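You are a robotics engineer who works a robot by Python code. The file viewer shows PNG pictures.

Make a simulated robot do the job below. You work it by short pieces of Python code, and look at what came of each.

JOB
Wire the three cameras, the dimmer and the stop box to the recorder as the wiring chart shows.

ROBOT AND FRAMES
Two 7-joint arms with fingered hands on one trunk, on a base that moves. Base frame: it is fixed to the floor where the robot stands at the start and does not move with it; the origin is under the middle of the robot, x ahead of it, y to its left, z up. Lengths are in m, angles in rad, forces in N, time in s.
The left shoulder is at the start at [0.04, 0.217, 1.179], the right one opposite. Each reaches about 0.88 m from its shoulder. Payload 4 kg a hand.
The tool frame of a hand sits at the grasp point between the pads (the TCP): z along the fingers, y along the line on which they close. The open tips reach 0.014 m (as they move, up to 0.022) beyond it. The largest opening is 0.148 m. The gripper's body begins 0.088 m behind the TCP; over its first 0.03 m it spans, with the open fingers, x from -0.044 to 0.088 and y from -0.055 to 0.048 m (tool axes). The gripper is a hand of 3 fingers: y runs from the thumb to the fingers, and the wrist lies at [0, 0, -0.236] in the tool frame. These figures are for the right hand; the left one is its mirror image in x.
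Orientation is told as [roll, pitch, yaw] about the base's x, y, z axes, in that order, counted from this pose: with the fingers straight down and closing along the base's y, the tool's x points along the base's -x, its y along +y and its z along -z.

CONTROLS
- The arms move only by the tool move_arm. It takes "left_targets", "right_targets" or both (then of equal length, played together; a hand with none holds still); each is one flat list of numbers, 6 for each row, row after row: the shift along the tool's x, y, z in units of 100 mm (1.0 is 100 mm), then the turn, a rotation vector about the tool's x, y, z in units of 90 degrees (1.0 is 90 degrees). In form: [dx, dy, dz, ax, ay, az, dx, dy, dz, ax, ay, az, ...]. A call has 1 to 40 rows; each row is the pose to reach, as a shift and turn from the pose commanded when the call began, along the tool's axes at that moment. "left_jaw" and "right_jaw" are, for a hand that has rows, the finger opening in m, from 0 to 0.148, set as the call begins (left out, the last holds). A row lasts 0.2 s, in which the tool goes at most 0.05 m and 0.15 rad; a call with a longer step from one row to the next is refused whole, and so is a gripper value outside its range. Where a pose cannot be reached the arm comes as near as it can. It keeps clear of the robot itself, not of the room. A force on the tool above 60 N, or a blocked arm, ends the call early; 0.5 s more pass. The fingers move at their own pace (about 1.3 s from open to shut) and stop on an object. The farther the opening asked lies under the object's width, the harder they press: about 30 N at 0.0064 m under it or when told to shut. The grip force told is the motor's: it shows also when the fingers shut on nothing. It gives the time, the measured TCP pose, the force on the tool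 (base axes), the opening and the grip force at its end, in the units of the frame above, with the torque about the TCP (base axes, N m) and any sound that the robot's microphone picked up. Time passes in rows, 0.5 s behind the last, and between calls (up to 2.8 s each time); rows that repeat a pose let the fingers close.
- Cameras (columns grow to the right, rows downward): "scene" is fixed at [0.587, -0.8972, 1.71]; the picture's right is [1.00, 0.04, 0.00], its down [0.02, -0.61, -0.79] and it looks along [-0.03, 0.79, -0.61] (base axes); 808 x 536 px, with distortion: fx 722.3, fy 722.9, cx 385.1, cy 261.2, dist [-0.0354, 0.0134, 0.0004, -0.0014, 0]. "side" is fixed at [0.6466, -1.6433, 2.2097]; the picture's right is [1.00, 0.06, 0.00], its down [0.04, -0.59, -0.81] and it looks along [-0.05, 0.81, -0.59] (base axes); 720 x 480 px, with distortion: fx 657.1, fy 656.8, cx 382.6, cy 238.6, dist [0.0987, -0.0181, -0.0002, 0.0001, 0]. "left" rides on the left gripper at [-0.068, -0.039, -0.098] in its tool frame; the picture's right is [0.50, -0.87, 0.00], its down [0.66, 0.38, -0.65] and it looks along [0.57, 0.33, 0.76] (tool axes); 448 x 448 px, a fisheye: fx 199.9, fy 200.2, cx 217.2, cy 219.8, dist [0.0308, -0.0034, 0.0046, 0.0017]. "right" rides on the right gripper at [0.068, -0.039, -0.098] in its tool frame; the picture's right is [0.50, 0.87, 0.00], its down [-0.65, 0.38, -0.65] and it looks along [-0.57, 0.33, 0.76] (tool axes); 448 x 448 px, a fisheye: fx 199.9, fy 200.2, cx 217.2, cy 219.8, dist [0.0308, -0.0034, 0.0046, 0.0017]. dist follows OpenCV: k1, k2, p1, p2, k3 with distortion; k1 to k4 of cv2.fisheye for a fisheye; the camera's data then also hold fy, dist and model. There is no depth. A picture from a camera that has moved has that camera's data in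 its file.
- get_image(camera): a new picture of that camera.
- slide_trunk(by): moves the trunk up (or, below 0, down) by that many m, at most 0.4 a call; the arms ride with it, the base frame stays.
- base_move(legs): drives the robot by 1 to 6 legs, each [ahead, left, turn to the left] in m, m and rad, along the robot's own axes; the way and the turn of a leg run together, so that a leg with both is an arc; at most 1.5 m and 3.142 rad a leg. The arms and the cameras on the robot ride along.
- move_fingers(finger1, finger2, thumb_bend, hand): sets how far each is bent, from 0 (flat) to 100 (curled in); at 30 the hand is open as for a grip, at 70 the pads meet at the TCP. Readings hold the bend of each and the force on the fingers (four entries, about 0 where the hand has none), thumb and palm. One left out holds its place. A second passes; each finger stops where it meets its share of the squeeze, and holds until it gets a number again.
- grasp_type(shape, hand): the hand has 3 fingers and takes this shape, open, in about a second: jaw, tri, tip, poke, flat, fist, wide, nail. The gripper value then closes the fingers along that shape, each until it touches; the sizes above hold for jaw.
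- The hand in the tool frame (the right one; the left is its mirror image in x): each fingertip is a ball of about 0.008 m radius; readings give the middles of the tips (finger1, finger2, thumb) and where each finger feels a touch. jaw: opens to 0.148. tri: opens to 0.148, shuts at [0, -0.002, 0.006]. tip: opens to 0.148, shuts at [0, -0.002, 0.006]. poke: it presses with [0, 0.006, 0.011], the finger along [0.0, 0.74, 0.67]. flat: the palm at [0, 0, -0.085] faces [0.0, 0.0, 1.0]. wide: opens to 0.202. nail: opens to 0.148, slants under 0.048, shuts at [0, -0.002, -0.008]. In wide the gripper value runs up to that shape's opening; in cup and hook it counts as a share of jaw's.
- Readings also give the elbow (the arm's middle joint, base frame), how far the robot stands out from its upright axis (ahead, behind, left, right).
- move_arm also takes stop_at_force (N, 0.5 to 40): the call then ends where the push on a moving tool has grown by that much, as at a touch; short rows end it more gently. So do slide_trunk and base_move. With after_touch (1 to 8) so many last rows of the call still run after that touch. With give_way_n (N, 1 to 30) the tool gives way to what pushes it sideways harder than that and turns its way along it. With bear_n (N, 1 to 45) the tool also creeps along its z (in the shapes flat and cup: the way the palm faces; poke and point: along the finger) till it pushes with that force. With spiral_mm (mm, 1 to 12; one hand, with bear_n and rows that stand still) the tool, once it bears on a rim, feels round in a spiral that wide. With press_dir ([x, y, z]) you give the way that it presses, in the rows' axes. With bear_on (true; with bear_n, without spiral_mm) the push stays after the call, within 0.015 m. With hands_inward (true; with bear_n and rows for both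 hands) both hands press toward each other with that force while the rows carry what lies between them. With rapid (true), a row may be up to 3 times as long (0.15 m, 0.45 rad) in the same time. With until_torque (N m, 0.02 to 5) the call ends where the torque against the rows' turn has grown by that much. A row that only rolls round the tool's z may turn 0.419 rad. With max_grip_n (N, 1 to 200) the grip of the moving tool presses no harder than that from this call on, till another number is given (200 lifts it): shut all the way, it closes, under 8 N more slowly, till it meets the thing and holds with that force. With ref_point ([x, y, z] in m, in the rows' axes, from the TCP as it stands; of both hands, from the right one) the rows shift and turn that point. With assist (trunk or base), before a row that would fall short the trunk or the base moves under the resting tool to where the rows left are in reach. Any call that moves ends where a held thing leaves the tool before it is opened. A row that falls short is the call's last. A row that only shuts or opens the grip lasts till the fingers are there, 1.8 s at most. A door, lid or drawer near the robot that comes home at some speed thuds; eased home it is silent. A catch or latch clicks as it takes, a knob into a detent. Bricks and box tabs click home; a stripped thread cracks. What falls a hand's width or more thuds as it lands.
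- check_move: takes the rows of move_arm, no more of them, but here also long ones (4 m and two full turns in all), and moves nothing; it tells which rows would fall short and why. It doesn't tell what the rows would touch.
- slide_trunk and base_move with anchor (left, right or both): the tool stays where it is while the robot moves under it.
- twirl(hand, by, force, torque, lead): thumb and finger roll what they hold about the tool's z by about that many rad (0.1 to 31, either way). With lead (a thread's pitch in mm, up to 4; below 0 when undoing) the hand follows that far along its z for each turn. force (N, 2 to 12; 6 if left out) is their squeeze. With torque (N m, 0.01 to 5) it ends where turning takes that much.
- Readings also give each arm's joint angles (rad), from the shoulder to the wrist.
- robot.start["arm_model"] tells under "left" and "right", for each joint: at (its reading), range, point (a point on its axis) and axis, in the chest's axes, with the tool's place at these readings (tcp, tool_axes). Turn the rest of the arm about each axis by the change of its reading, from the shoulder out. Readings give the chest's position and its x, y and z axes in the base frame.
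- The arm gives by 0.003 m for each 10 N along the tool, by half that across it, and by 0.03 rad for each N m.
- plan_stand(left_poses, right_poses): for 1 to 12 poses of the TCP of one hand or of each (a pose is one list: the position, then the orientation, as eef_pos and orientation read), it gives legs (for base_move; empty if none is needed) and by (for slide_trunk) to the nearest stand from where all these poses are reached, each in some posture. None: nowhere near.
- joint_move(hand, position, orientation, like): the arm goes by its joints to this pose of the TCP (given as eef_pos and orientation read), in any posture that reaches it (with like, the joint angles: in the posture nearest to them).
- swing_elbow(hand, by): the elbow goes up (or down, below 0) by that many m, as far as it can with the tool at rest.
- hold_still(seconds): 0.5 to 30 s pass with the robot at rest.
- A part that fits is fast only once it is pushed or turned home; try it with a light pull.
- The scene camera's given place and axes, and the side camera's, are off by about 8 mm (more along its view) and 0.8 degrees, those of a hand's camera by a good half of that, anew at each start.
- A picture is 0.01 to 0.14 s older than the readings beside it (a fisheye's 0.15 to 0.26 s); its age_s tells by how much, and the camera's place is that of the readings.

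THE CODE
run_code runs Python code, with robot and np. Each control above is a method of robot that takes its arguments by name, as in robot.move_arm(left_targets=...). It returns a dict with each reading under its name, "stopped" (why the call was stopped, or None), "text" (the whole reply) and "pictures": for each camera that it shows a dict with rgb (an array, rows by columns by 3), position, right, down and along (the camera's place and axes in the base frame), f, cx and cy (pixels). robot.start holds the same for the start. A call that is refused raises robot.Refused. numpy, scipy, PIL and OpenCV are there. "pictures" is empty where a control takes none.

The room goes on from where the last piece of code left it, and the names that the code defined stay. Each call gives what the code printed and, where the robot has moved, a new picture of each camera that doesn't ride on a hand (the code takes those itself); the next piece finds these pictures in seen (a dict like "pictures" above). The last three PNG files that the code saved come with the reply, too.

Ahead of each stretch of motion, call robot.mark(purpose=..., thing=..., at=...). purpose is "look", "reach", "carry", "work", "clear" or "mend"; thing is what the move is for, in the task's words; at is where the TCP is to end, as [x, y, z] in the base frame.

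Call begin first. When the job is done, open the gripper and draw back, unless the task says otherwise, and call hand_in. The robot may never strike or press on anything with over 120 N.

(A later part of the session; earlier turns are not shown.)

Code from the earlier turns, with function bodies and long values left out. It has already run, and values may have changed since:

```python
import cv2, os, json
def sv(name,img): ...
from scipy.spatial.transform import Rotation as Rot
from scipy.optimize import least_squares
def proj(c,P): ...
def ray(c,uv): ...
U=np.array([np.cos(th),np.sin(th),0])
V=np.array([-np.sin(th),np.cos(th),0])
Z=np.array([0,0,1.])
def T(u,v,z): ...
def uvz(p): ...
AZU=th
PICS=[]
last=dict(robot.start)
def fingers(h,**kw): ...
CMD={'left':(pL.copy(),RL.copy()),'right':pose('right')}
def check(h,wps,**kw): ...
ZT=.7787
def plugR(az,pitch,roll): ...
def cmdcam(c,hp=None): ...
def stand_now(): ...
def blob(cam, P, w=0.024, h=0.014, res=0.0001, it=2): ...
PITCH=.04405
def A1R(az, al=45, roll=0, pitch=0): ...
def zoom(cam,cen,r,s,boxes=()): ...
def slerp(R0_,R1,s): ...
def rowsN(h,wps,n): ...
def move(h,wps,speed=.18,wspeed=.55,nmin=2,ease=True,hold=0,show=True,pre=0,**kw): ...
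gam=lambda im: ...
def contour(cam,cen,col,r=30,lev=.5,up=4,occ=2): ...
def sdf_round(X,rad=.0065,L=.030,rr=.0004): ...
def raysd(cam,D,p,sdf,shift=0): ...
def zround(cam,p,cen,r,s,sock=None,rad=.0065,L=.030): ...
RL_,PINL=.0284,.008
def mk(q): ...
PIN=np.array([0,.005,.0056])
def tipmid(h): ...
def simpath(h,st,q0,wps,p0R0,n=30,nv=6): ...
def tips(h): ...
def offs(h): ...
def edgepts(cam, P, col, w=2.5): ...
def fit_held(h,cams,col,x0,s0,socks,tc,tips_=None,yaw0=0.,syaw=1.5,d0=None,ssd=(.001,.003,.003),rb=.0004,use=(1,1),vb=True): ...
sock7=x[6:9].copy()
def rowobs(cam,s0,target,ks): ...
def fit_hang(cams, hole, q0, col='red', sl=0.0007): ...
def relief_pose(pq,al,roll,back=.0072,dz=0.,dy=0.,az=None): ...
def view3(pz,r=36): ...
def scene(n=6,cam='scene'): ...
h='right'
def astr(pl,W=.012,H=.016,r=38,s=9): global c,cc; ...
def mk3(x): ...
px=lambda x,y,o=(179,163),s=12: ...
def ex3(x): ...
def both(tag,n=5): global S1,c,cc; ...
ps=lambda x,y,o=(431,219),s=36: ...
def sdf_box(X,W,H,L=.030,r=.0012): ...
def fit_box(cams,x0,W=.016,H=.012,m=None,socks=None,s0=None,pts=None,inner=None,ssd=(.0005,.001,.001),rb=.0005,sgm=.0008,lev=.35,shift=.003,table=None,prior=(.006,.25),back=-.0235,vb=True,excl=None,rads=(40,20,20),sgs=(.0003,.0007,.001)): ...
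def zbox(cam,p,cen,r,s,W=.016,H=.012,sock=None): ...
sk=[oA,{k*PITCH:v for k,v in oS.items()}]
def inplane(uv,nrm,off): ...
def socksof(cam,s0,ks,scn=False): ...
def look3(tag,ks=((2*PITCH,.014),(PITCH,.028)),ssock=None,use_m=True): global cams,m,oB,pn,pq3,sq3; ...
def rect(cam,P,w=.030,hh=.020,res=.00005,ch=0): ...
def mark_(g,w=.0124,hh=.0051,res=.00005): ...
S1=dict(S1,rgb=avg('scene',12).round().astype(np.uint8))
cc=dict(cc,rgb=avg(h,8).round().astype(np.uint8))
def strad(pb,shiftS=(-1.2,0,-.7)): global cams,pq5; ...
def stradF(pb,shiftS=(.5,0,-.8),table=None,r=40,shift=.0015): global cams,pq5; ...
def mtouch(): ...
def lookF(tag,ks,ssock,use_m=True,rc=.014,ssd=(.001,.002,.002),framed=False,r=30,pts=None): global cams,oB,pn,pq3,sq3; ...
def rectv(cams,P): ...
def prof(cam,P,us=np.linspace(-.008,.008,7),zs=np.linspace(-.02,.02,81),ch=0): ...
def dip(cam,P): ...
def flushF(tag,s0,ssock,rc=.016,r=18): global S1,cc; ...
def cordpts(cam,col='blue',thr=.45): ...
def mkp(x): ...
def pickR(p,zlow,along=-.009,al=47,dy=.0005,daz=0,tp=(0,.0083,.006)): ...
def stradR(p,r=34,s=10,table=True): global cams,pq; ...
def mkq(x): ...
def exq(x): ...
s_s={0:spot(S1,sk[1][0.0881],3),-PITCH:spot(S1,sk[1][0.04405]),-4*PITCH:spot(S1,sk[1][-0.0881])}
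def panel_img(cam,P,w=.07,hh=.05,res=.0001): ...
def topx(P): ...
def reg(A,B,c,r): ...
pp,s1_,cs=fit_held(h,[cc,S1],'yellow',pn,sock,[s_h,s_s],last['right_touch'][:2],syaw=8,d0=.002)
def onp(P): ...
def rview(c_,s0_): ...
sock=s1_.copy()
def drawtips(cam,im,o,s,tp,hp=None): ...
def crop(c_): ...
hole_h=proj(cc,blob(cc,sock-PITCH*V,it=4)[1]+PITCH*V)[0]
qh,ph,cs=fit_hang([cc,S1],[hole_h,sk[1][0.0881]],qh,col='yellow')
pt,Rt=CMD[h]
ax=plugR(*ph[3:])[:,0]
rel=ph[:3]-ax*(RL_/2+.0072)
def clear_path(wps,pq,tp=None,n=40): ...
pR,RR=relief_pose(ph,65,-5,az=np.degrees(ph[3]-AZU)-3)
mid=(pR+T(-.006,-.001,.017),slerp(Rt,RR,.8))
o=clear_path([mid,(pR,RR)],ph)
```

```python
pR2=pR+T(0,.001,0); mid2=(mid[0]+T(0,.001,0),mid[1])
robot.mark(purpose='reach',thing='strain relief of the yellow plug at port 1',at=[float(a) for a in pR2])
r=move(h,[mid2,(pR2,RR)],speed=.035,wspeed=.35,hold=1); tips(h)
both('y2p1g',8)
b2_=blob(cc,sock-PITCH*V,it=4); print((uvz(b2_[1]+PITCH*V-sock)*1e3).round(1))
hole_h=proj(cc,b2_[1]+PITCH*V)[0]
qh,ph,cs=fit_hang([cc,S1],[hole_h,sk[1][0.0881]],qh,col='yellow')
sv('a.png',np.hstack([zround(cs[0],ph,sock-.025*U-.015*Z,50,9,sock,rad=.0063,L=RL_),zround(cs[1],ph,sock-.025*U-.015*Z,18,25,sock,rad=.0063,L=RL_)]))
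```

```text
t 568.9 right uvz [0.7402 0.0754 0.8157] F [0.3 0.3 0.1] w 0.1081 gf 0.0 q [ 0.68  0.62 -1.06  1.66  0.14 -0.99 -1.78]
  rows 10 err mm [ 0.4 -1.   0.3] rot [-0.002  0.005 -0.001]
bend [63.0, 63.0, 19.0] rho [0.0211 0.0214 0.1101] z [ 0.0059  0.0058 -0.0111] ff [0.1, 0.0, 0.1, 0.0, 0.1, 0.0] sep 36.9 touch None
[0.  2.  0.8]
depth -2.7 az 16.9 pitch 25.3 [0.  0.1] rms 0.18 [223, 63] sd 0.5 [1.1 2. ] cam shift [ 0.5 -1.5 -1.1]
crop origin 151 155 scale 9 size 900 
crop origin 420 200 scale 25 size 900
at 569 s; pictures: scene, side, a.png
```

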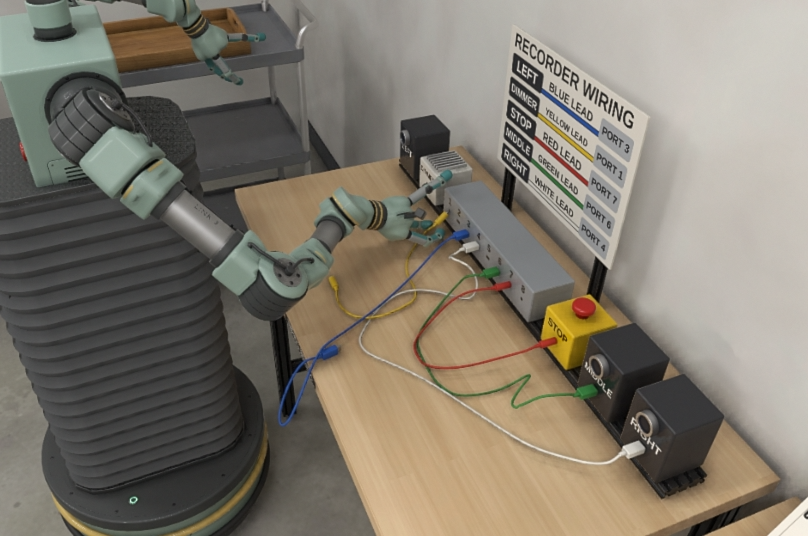

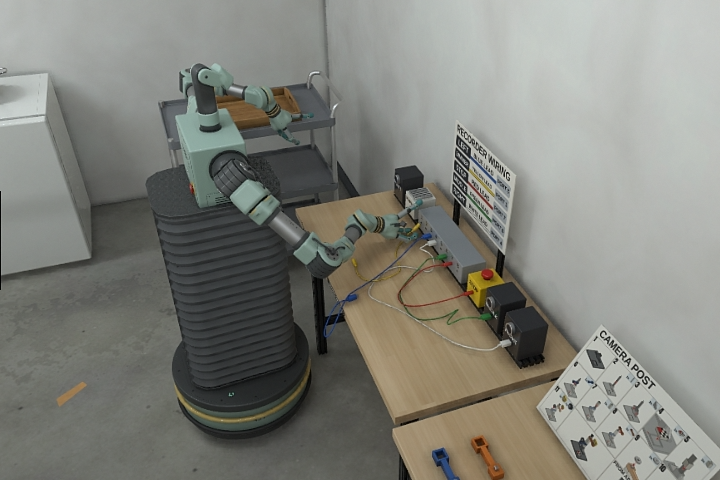

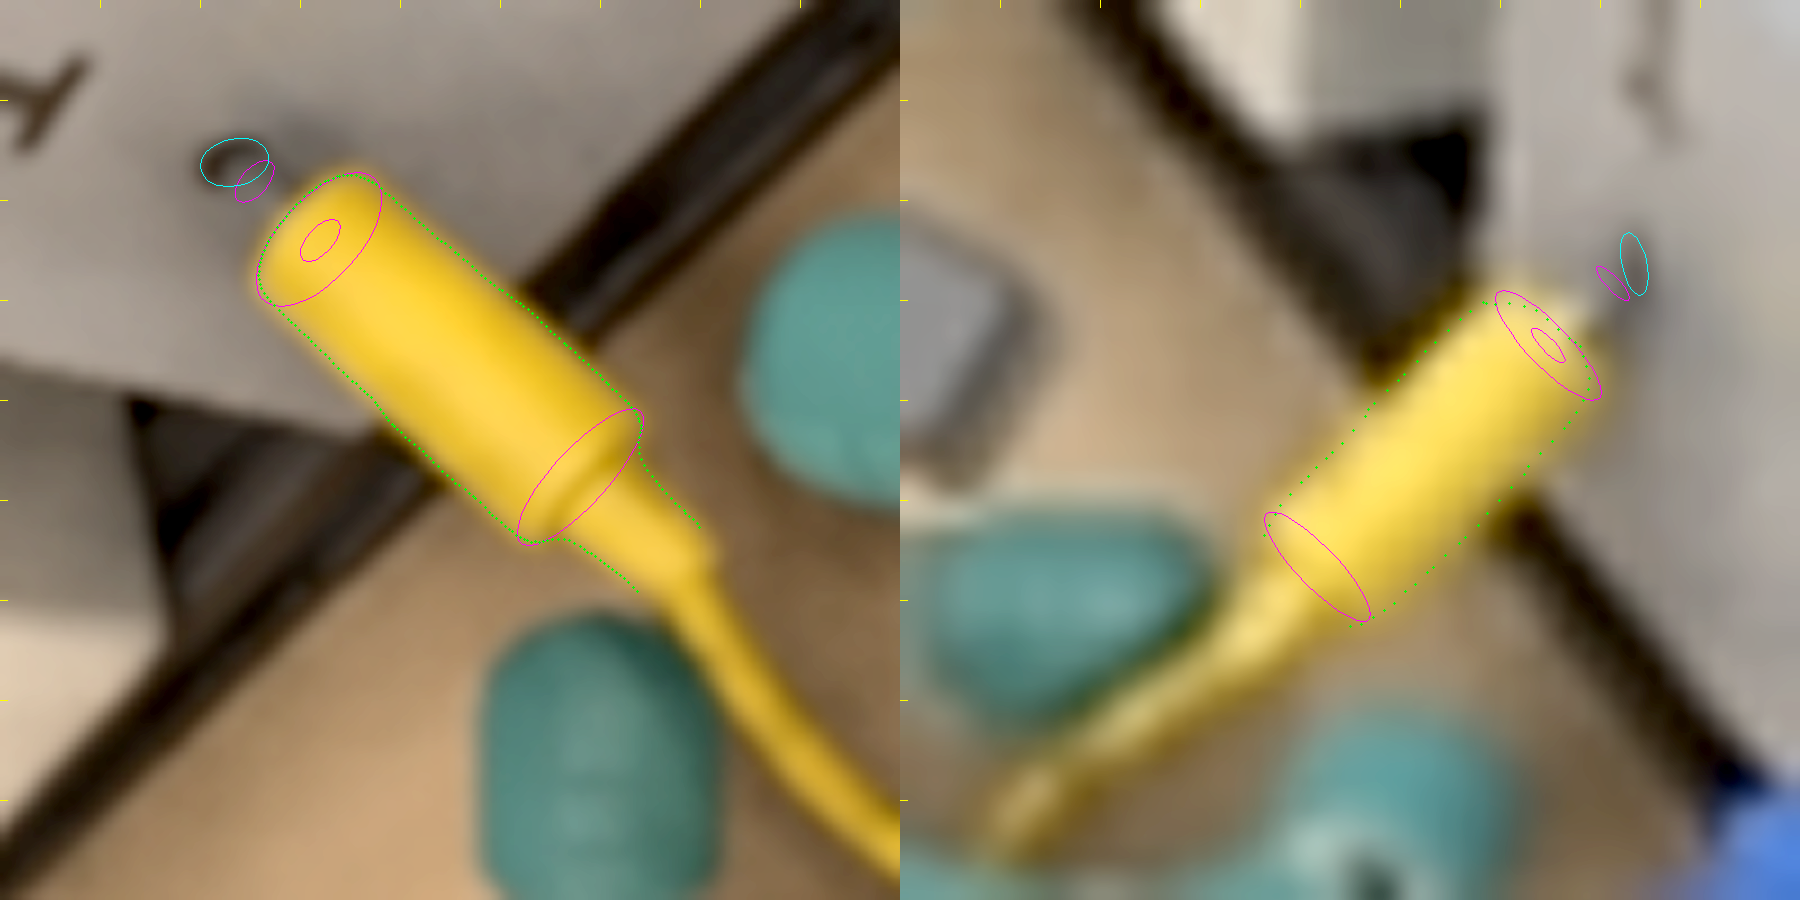

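```python
cprev=cmdcam([p_ for p_ in PICS if p_['tag']=='y2p1f'][-1]); hole_prev=np.array([204.81,185.84])
def fit_hang3(cams,hole,q0,col='yellow',sl=.0007):
    cT=[]
    for c_,px_ in zip(cams,hole):
        d_=ray(c_,np.array(px_)[None])[0]; cT.append(dict(c_,position=sock-d_*np.linalg.norm(sock-c_['position'])))
    hd=['hand' in c_ for c_ in cT]
    q=np.array(q0,float); P=[edgepts(c_,contour(c_,mk(q)[:3],col,r=45 if a else 24,lev=.35,occ=3 if a else 2),col,2.5 if a else 2) for a,c_ in zip(hd,cT)]; D=[ray(c_,p_) for c_,p_ in zip(cT,P)]
    sd_=lambda X:sdf_round(X,.0063,RL_)
    for g in(.004,.0025,.0012):
        sel=[]
        for i,c_ in enumerate(cT):
            d0,xx=raysd(c_,D[i],mk(q),sd_,0); sel.append((np.abs(d0)<g*(1 if hd[i] else 1.4))&(xx>-.023))
        f=lambda q:np.concatenate([raysd(c_,D[i][sel[i]],mk(q),sd_,0)[0]/(.0012 if hd[i] else .002) for i,c_ in enumerate(cT) if sel[i].any()]+[q[3:]/sl])
        so=least_squares(f,q,x_scale=[.001,.05,.05,.001,.001],loss='soft_l1'); q=so.x
    sd=np.sqrt(np.diag(np.linalg.inv(so.jac.T@so.jac)))
    print('depth %.1f az %.1f pitch %.1f'%(q[0]*1e3,np.degrees(q[1]-AZU),np.degrees(q[2])),(q[3:]*1e3).round(1),'rms %.2f'%np.sqrt(np.mean(so.fun**2)),[int(s_.sum()) for s_ in sel],'sd',(sd[0]*1e3).round(1),np.degrees(sd[1:3]).round(1),'cam shift',(uvz(cT[0]['position']-cams[0]['position'])*1e3).round(1))
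    return q,mk(q),[dict(c_,pts=P[i][sel[i]]) for i,c_ in enumerate(cT)]
print('hand' in S1)
q3,p3,cs3=fit_hang3([cc,cprev,S1],[hole_h,hole_prev,sk[1][0.0881]],[-.001,AZU+.23,.55,0,0])
sh=cs3[0]['position']-cc['position']; pt,Rt=CMD[h]; Rp=plugR(*p3[3:])
print('pinch point in plug frame',((pt+sh+Rt@PIN-p3[:3])@Rp*1e3).round(1),'pinch axis',(Rt[:,0]@Rp).round(2))
ims=[zround(c_,p3,sock-.025*U-.015*Z,r_,s_,sock,rad=.0063,L=RL_) for c_,r_,s_ in zip(cs3,(45,45,15),(7,7,21))]
sv('a.png',np.hstack(ims)); print(proj(cc,pt+Rt@PIN))
```

```text
False
depth -1.5 az 13.0 pitch 32.8 [0.1 0.3] rms 0.28 [222, 135, 68] sd 0.3 [0.6 1. ] cam shift [ 0.5 -1.5 -1.1]
pinch point in plug frame [-21.7  -0.5  -1. ] pinch axis [ 0.   -0.99  0.1 ]
crop origin 156 160 scale 7 size 630 
crop origin 188 167 scale 7 size 630 
crop origin 423 203 scale 21 size 630 
[[224.3124 214.4003]]
at 569 s; pictures: a.png
```

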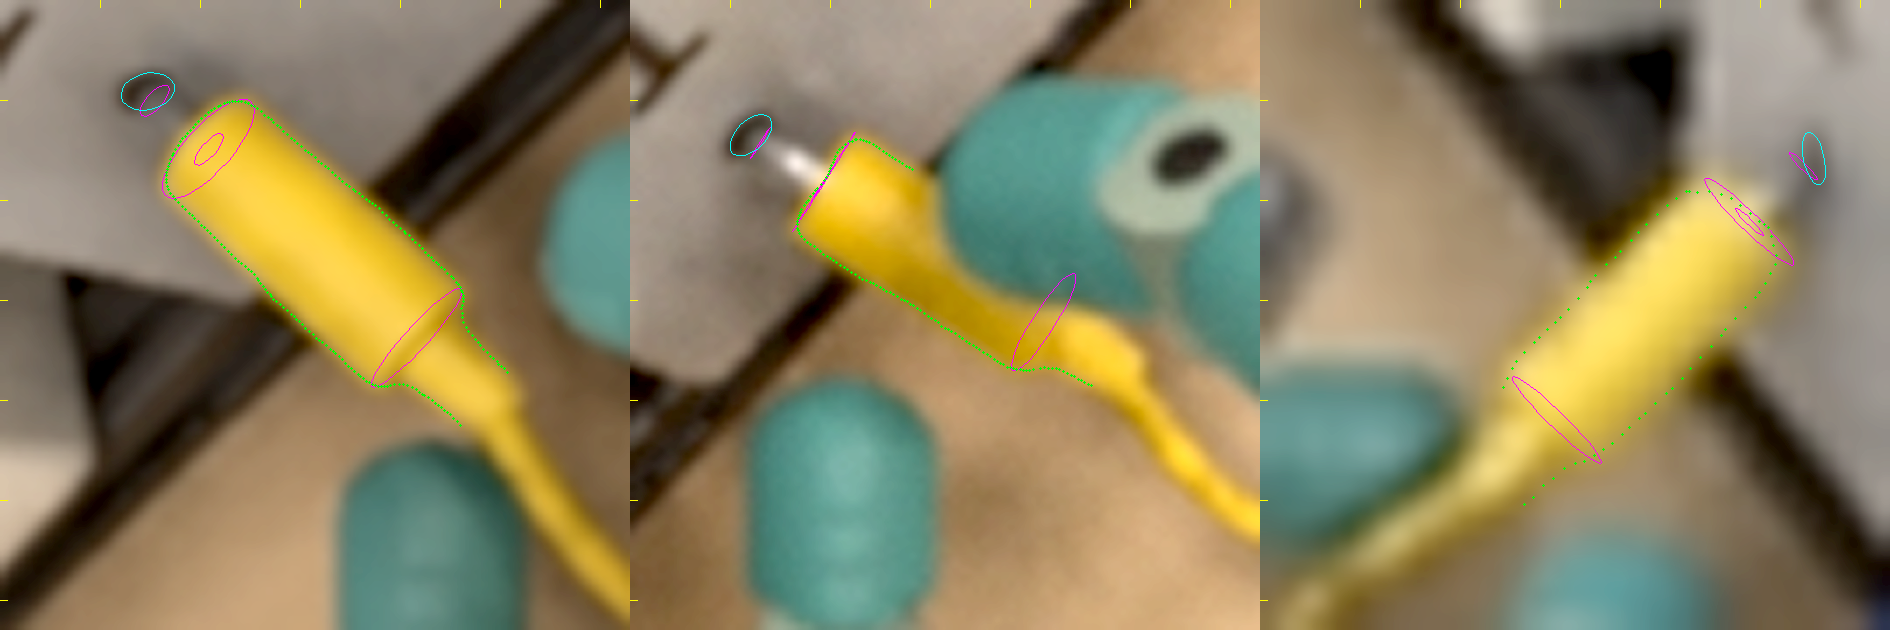

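```python
qh,ph=q3,p3
r=fingers(h,finger1=71,finger2=71); offs(h); tipmid(h)
both('y2p1h',8)
b2_=blob(cc,sock-PITCH*V,it=4); print((uvz(b2_[1]+PITCH*V-sock)*1e3).round(1))
hole_h=proj(cc,b2_[1]+PITCH*V)[0]
qh,ph,cs=fit_hang3([cc,S1],[hole_h,sk[1][0.0881]],qh,col='yellow')
sv('a.png',np.hstack([zround(cs[0],ph,sock-.025*U-.015*Z,50,9,sock,rad=.0063,L=RL_),zround(cs[1],ph,sock-.025*U-.015*Z,18,25,sock,rad=.0063,L=RL_)]))
```

```text
bend [70.0, 71.0, 20.0] rho [0.0071 0.0058 0.1101] z [ 0.0046  0.0052 -0.0111] ff [0.0, 0.1, 0.1, 0.1, 0.1, 0.0] sep 12.0 touch None
touch [None, None]
tipmid [0.7438 0.0751 0.8117] rel sock [-36.1  -8.4 -20.9] meanF [-0.  -0.1 -0.4]
[0.  2.  1.6]
depth -2.6 az 16.1 pitch 12.9 [-0.1  0. ] rms 0.18 [171, 53] sd 0.7 [1.3 1.9] cam shift [ 0.3 -1.7 -1.8]
crop origin 150 155 scale 9 size 900 
crop origin 420 200 scale 25 size 900
at 570 s; pictures: scene, side, a.png
```

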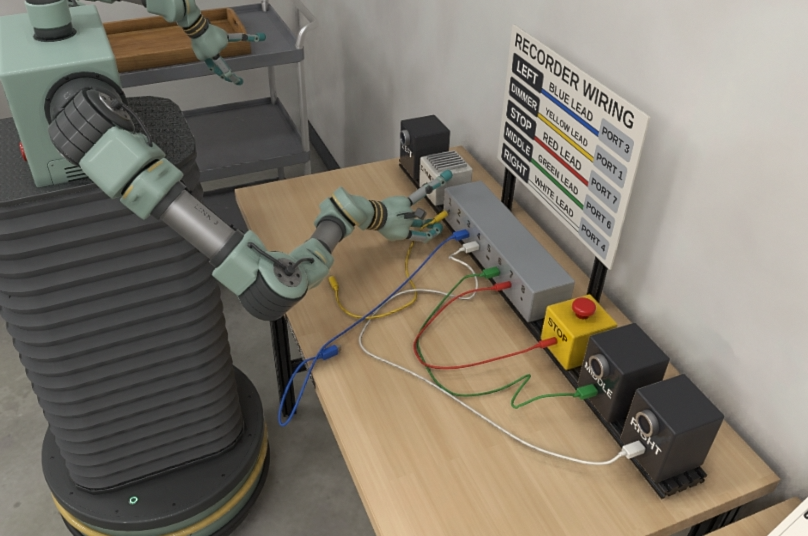

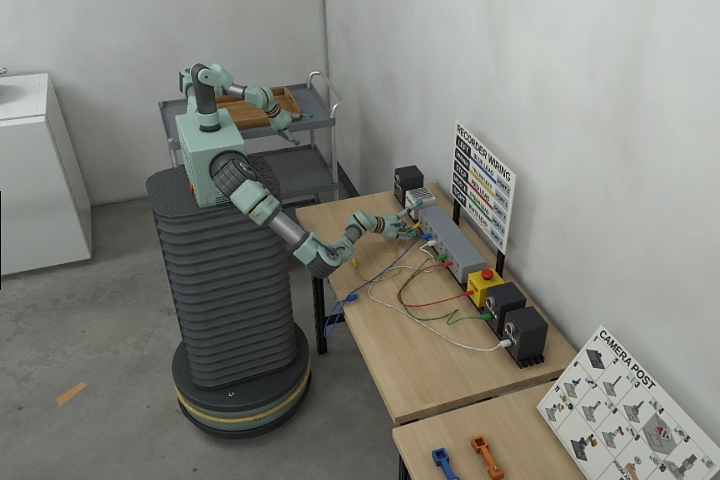

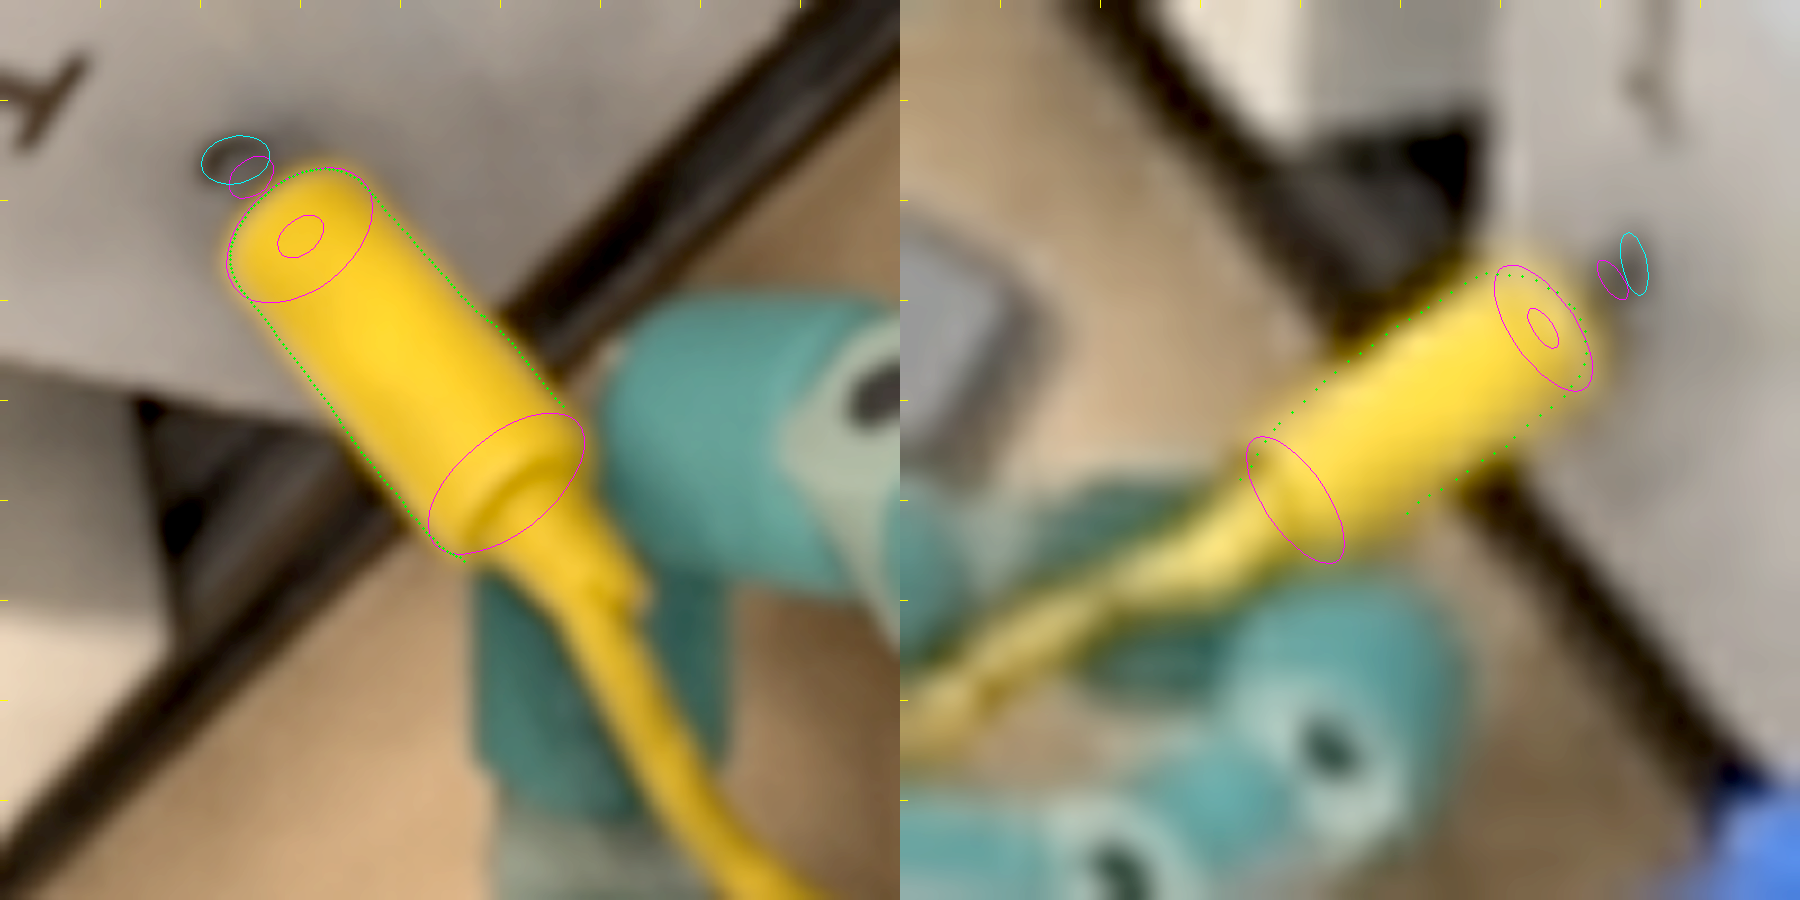

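```python
robot.mark(purpose='mend',thing='yellow plug at port 1: pinch its strain relief a little higher',at=[float(a) for a in CMD[h][0]+.003*Z])
r=fingers(h,finger1=66,finger2=66)
both('y2p1i',8)
b2_=blob(cc,sock-PITCH*V,it=4); print((uvz(b2_[1]+PITCH*V-sock)*1e3).round(1))
hole_h=proj(cc,b2_[1]+PITCH*V)[0]
qh,ph,cs=fit_hang3([cc,S1],[hole_h,sk[1][0.0881]],q3,col='yellow')
sv('a.png',np.hstack([zround(cs[0],p3,sock-.025*U-.015*Z,50,9,sock,rad=.0063,L=RL_),zround(cs[1],p3,sock-.025*U-.015*Z,18,25,sock,rad=.0063,L=RL_)])); print(last[h+'_fingertips'])
```

```text
bend [66.0, 66.0, 20.0] rho [0.0142 0.015  0.1096] z [ 0.0056  0.006  -0.0102] ff [0.2, 0.0, 0.0, 0.1, 0.1, 0.1] sep 25.4 touch None
[0.  2.  1.3]
depth -1.0 az 9.6 pitch 30.2 [-4.9 -0.3] rms 0.90 [75, 9] sd 1.4 [3.7 4.1] cam shift [ 0.4 -1.7 -1.5]
crop origin 150 155 scale 9 size 900 
crop origin 420 200 scale 25 size 900 
[[0.0125, 0.0068, 0.0056], [-0.0129, 0.0077, 0.006], [-0.0002, -0.1096, -0.0102]]
at 571 s; pictures: scene, side, a.png
```

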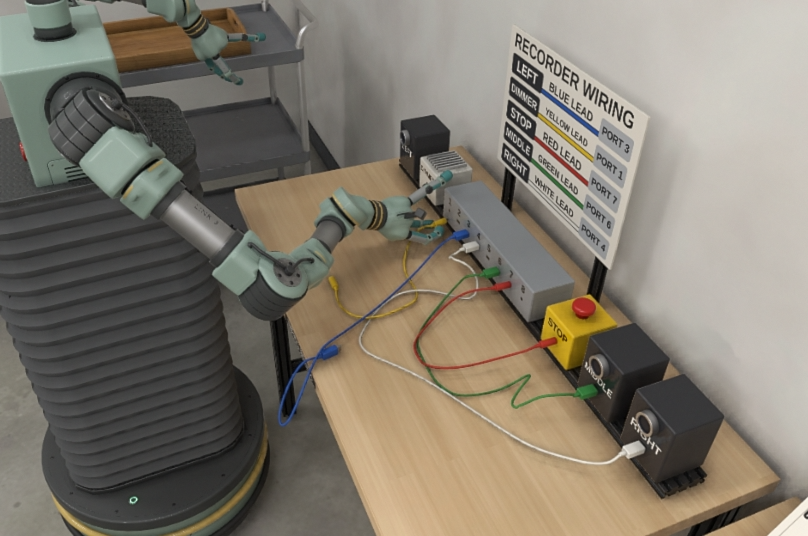

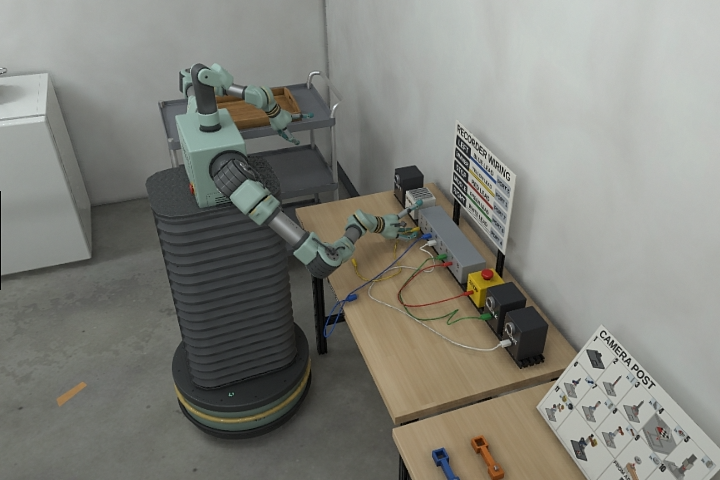

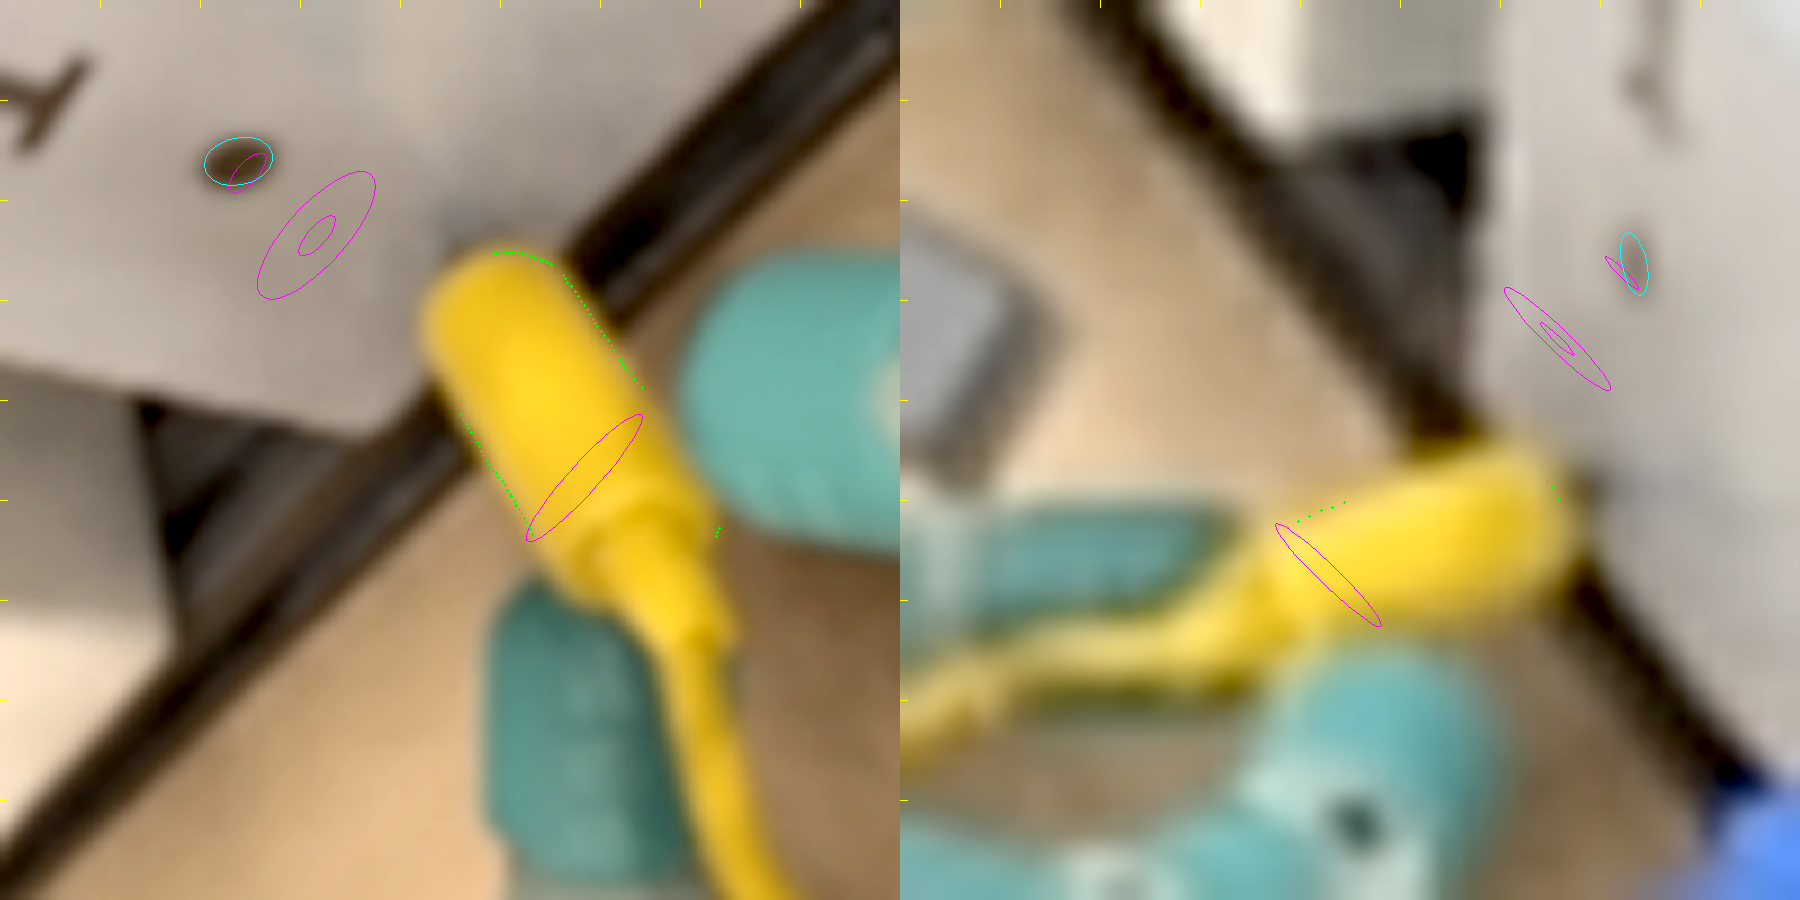

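```python
s_h={0:blob(cc,sock,it=4)[0],-PITCH:blob(cc,sock-PITCH*V,it=4)[0],-4*PITCH:blob(cc,sock-4*PITCH*V,it=4)[0]}
pt,Rt=CMD[h]; tm=pt+Rt@np.array(last[h+'_fingertips'])[:2].mean(0); print('tips',uvz(tm))
x0=np.r_[T(.7575,.078,.814),AZU+.15,0.]
pp,s1_,cs=fit_held(h,[cc,S1],'yellow',x0,sock+T(0,.002,.001),[s_h,s_s],None)
pp,s1_,cs=fit_held(h,[cc,S1],'yellow',pp,s1_,[s_h,s_s],None)
Rp=plugR(*pp[3:]); print('tips in plug frame',[((pt+Rt@np.array(t)-pp[:3])@Rp*1e3).round(1) for t in last[h+'_fingertips'][:2]])
sv('a.png',np.hstack([zround(cs[0],pp,pp[:3]-.01*U,50,9,s1_,rad=.0063,L=RL_),zround(cs[1],pp,pp[:3]-.01*U,18,25,s1_,rad=.0063,L=RL_)]))
sv('b.png',cv2.resize(cc['rgb'],None,fx=2,fy=2,interpolation=cv2.INTER_CUBIC)); sv('c.png',gam(zoom(S1,T(.66,.03,.8),80,6)))
```

```text
code47:8: RuntimeWarning: invalid value encountered in divide
  d=bg-g; top=np.percentile(d,99); wgt=np.clip((d/top-.25)/.5,0,1)
tips [0.7421 0.0762 0.8064]
Traceback (most recent call last):
  File "code571", line 4, in <module>
    pp,s1_,cs=fit_held(h,[cc,S1],'yellow',x0,sock+T(0,.002,.001),[s_h,s_s],None)
              ~~~~~~~~^^^^^^^^^^^^^^^^^^^^^^^^^^^^^^^^^^^^^^^^^^^^^^^^^^^^^^^^^^
  File "code375", line 33, in fit_held
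    so=least_squares(f,p,x_scale=[.001]*3+[.05]*2+[.001]*(5+3*n),loss='soft_l1',max_nfev=30); p=so.x
ValueError: Residuals are not finite in the initial point.
at 571 s; pictures: none, as the robot has not moved
```

```python
s_h.pop(-4*PITCH)
pp,s1_,cs=fit_held(h,[cc,S1],'yellow',x0,sock+T(0,.002,.001),[s_h,s_s],None)
pp,s1_,cs=fit_held(h,[cc,S1],'yellow',pp,s1_,[s_h,s_s],None)
Rp=plugR(*pp[3:]); print('tips in plug frame',[((pt+Rt@np.array(t)-pp[:3])@Rp*1e3).round(1) for t in last[h+'_fingertips'][:2]])
sv('a.png',np.hstack([zround(cs[0],pp,pp[:3]-.01*U,50,9,s1_,rad=.0063,L=RL_),zround(cs[1],pp,pp[:3]-.01*U,18,25,s1_,rad=.0063,L=RL_)]))
sv('b.png',cv2.resize(cc['rgb'],None,fx=2,fy=2,interpolation=cv2.INTER_CUBIC)); sv('c.png',gam(zoom(S1,T(.66,.03,.8),80,6)))
```

```text
centre [0.7551 0.08   0.8122] az 14.4 pitch 0.3 edge bias [0.06 0.1 ] pts [136, 39] rms 0.15 shift [ 0.9 -1.3 -2.9] last res [-0.5 -0.   0.2]
tip-sock [ -2.9   0.1 -21.7] sd [1.4 1.4 1.5] sock [0.7795 0.0854 0.8341]
centre [0.7551 0.08   0.8122] az 14.5 pitch 0.2 edge bias [0.06 0.09] pts [136, 40] rms 0.14 shift [ 0.9 -1.3 -2.9] last res [-0.1 -0.   0. ]
tip-sock [ -2.7   0.2 -21.9] sd [1.4 1.4 1.5] sock [0.7793 0.0853 0.8341]
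tips in plug frame [array([-14.5, -13. ,  -4.1]), array([-12.5,  12.1,  -7.3])]
crop origin 166 164 scale 9 size 900 
crop origin 417 205 scale 25 size 900 
crop origin 327 168 scale 6 size 960
at 571 s; pictures: a.png, b.png, c.png
```

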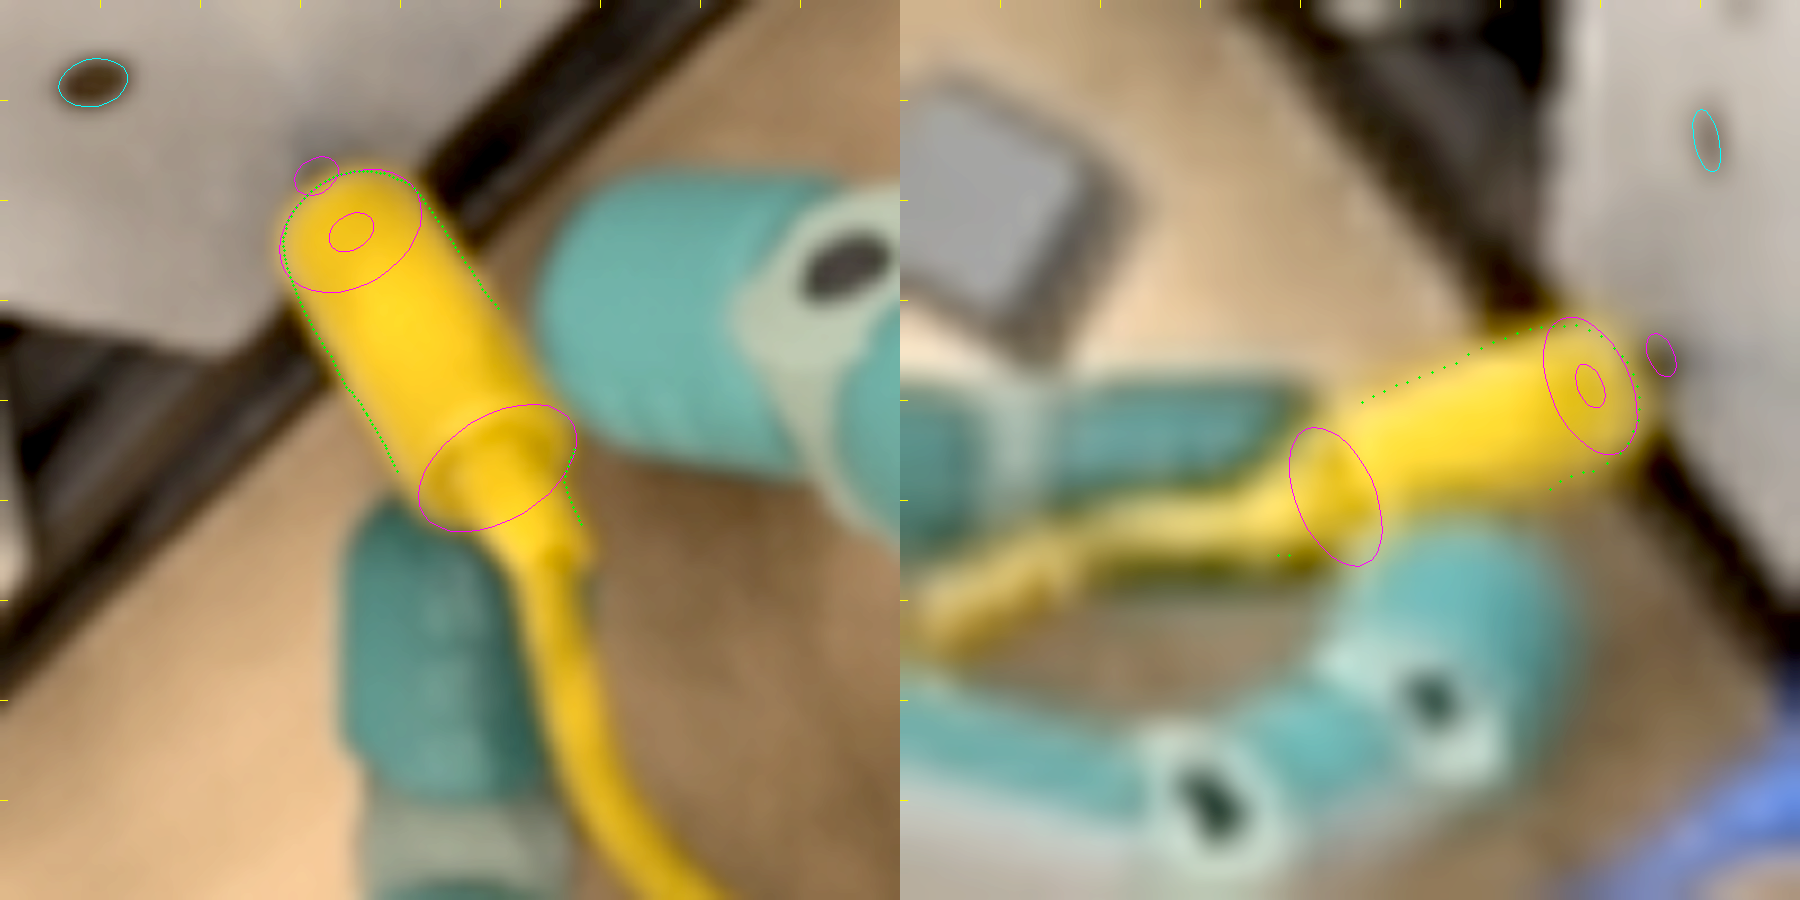

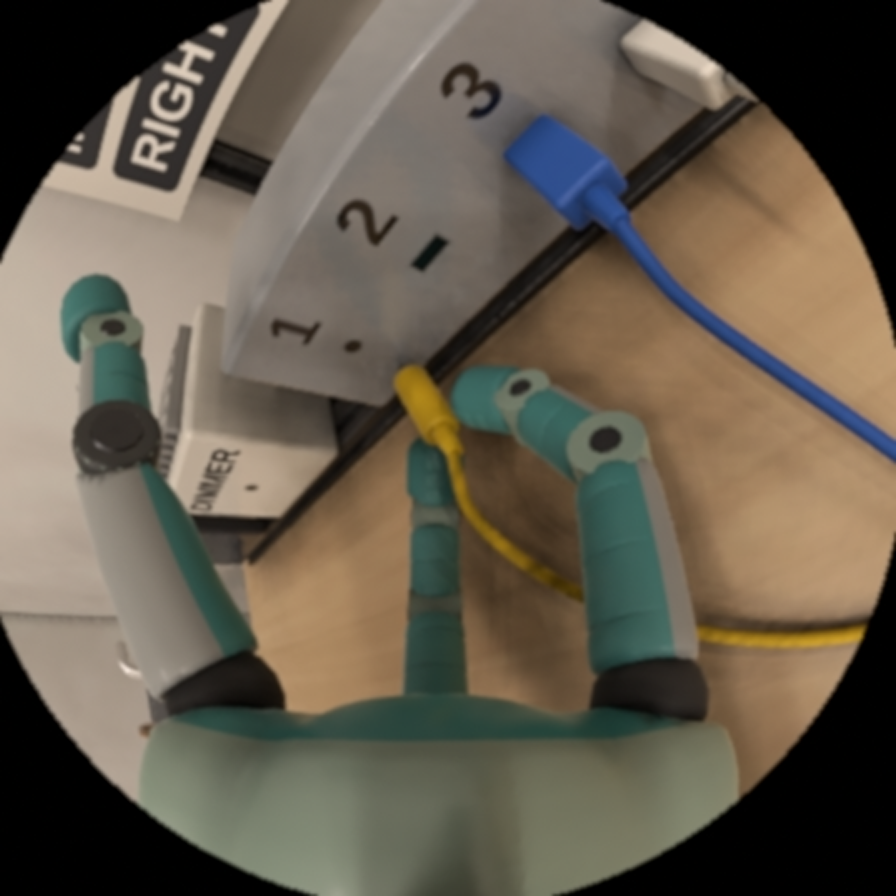

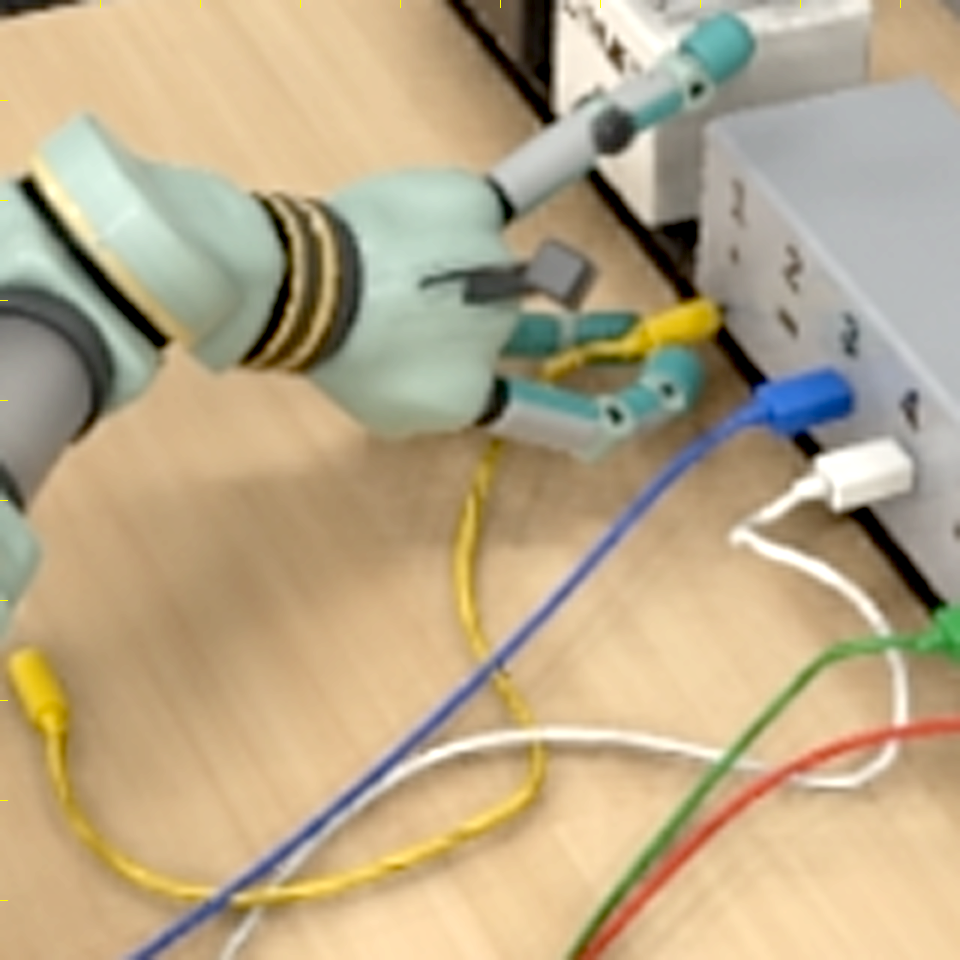

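```python
sockU=s1_.copy()
Rn=A1R(12,52,0); tp68=np.array([0,.0058,.006]); Pn=T(.7421-.017,.0762-.0036,ZT+.0145); pn_=Pn-Rn@tp68
print(uvz(pn_),uvz(CMD[h][0]))
robot.mark(purpose='mend',thing='yellow plug that came out of port 1: lower it and take it by its strain relief',at=[float(a) for a in pn_])
r=fingers(h,finger1=68,finger2=68)
both('y2p1j',4); sv('b.png',np.hstack([gam(zoom(cc,pp[:3]-.01*U,50,9)),gam(zoom(S1,pp[:3]-.01*U,18,25))]))
```

```text
[0.724  0.0724 0.8015] [0.7399 0.0764 0.8154]
bend [69.0, 69.0, 20.0] rho [0.0111 0.0103 0.1097] z [ 0.0054  0.0057 -0.0104] ff [0.0, 0.2, 0.0, 0.1, 0.0, 0.0] sep 18.7 touch None
crop origin 166 164 scale 9 size 900 
crop origin 416 204 scale 25 size 900
at 573 s; pictures: scene, side, b.png
```

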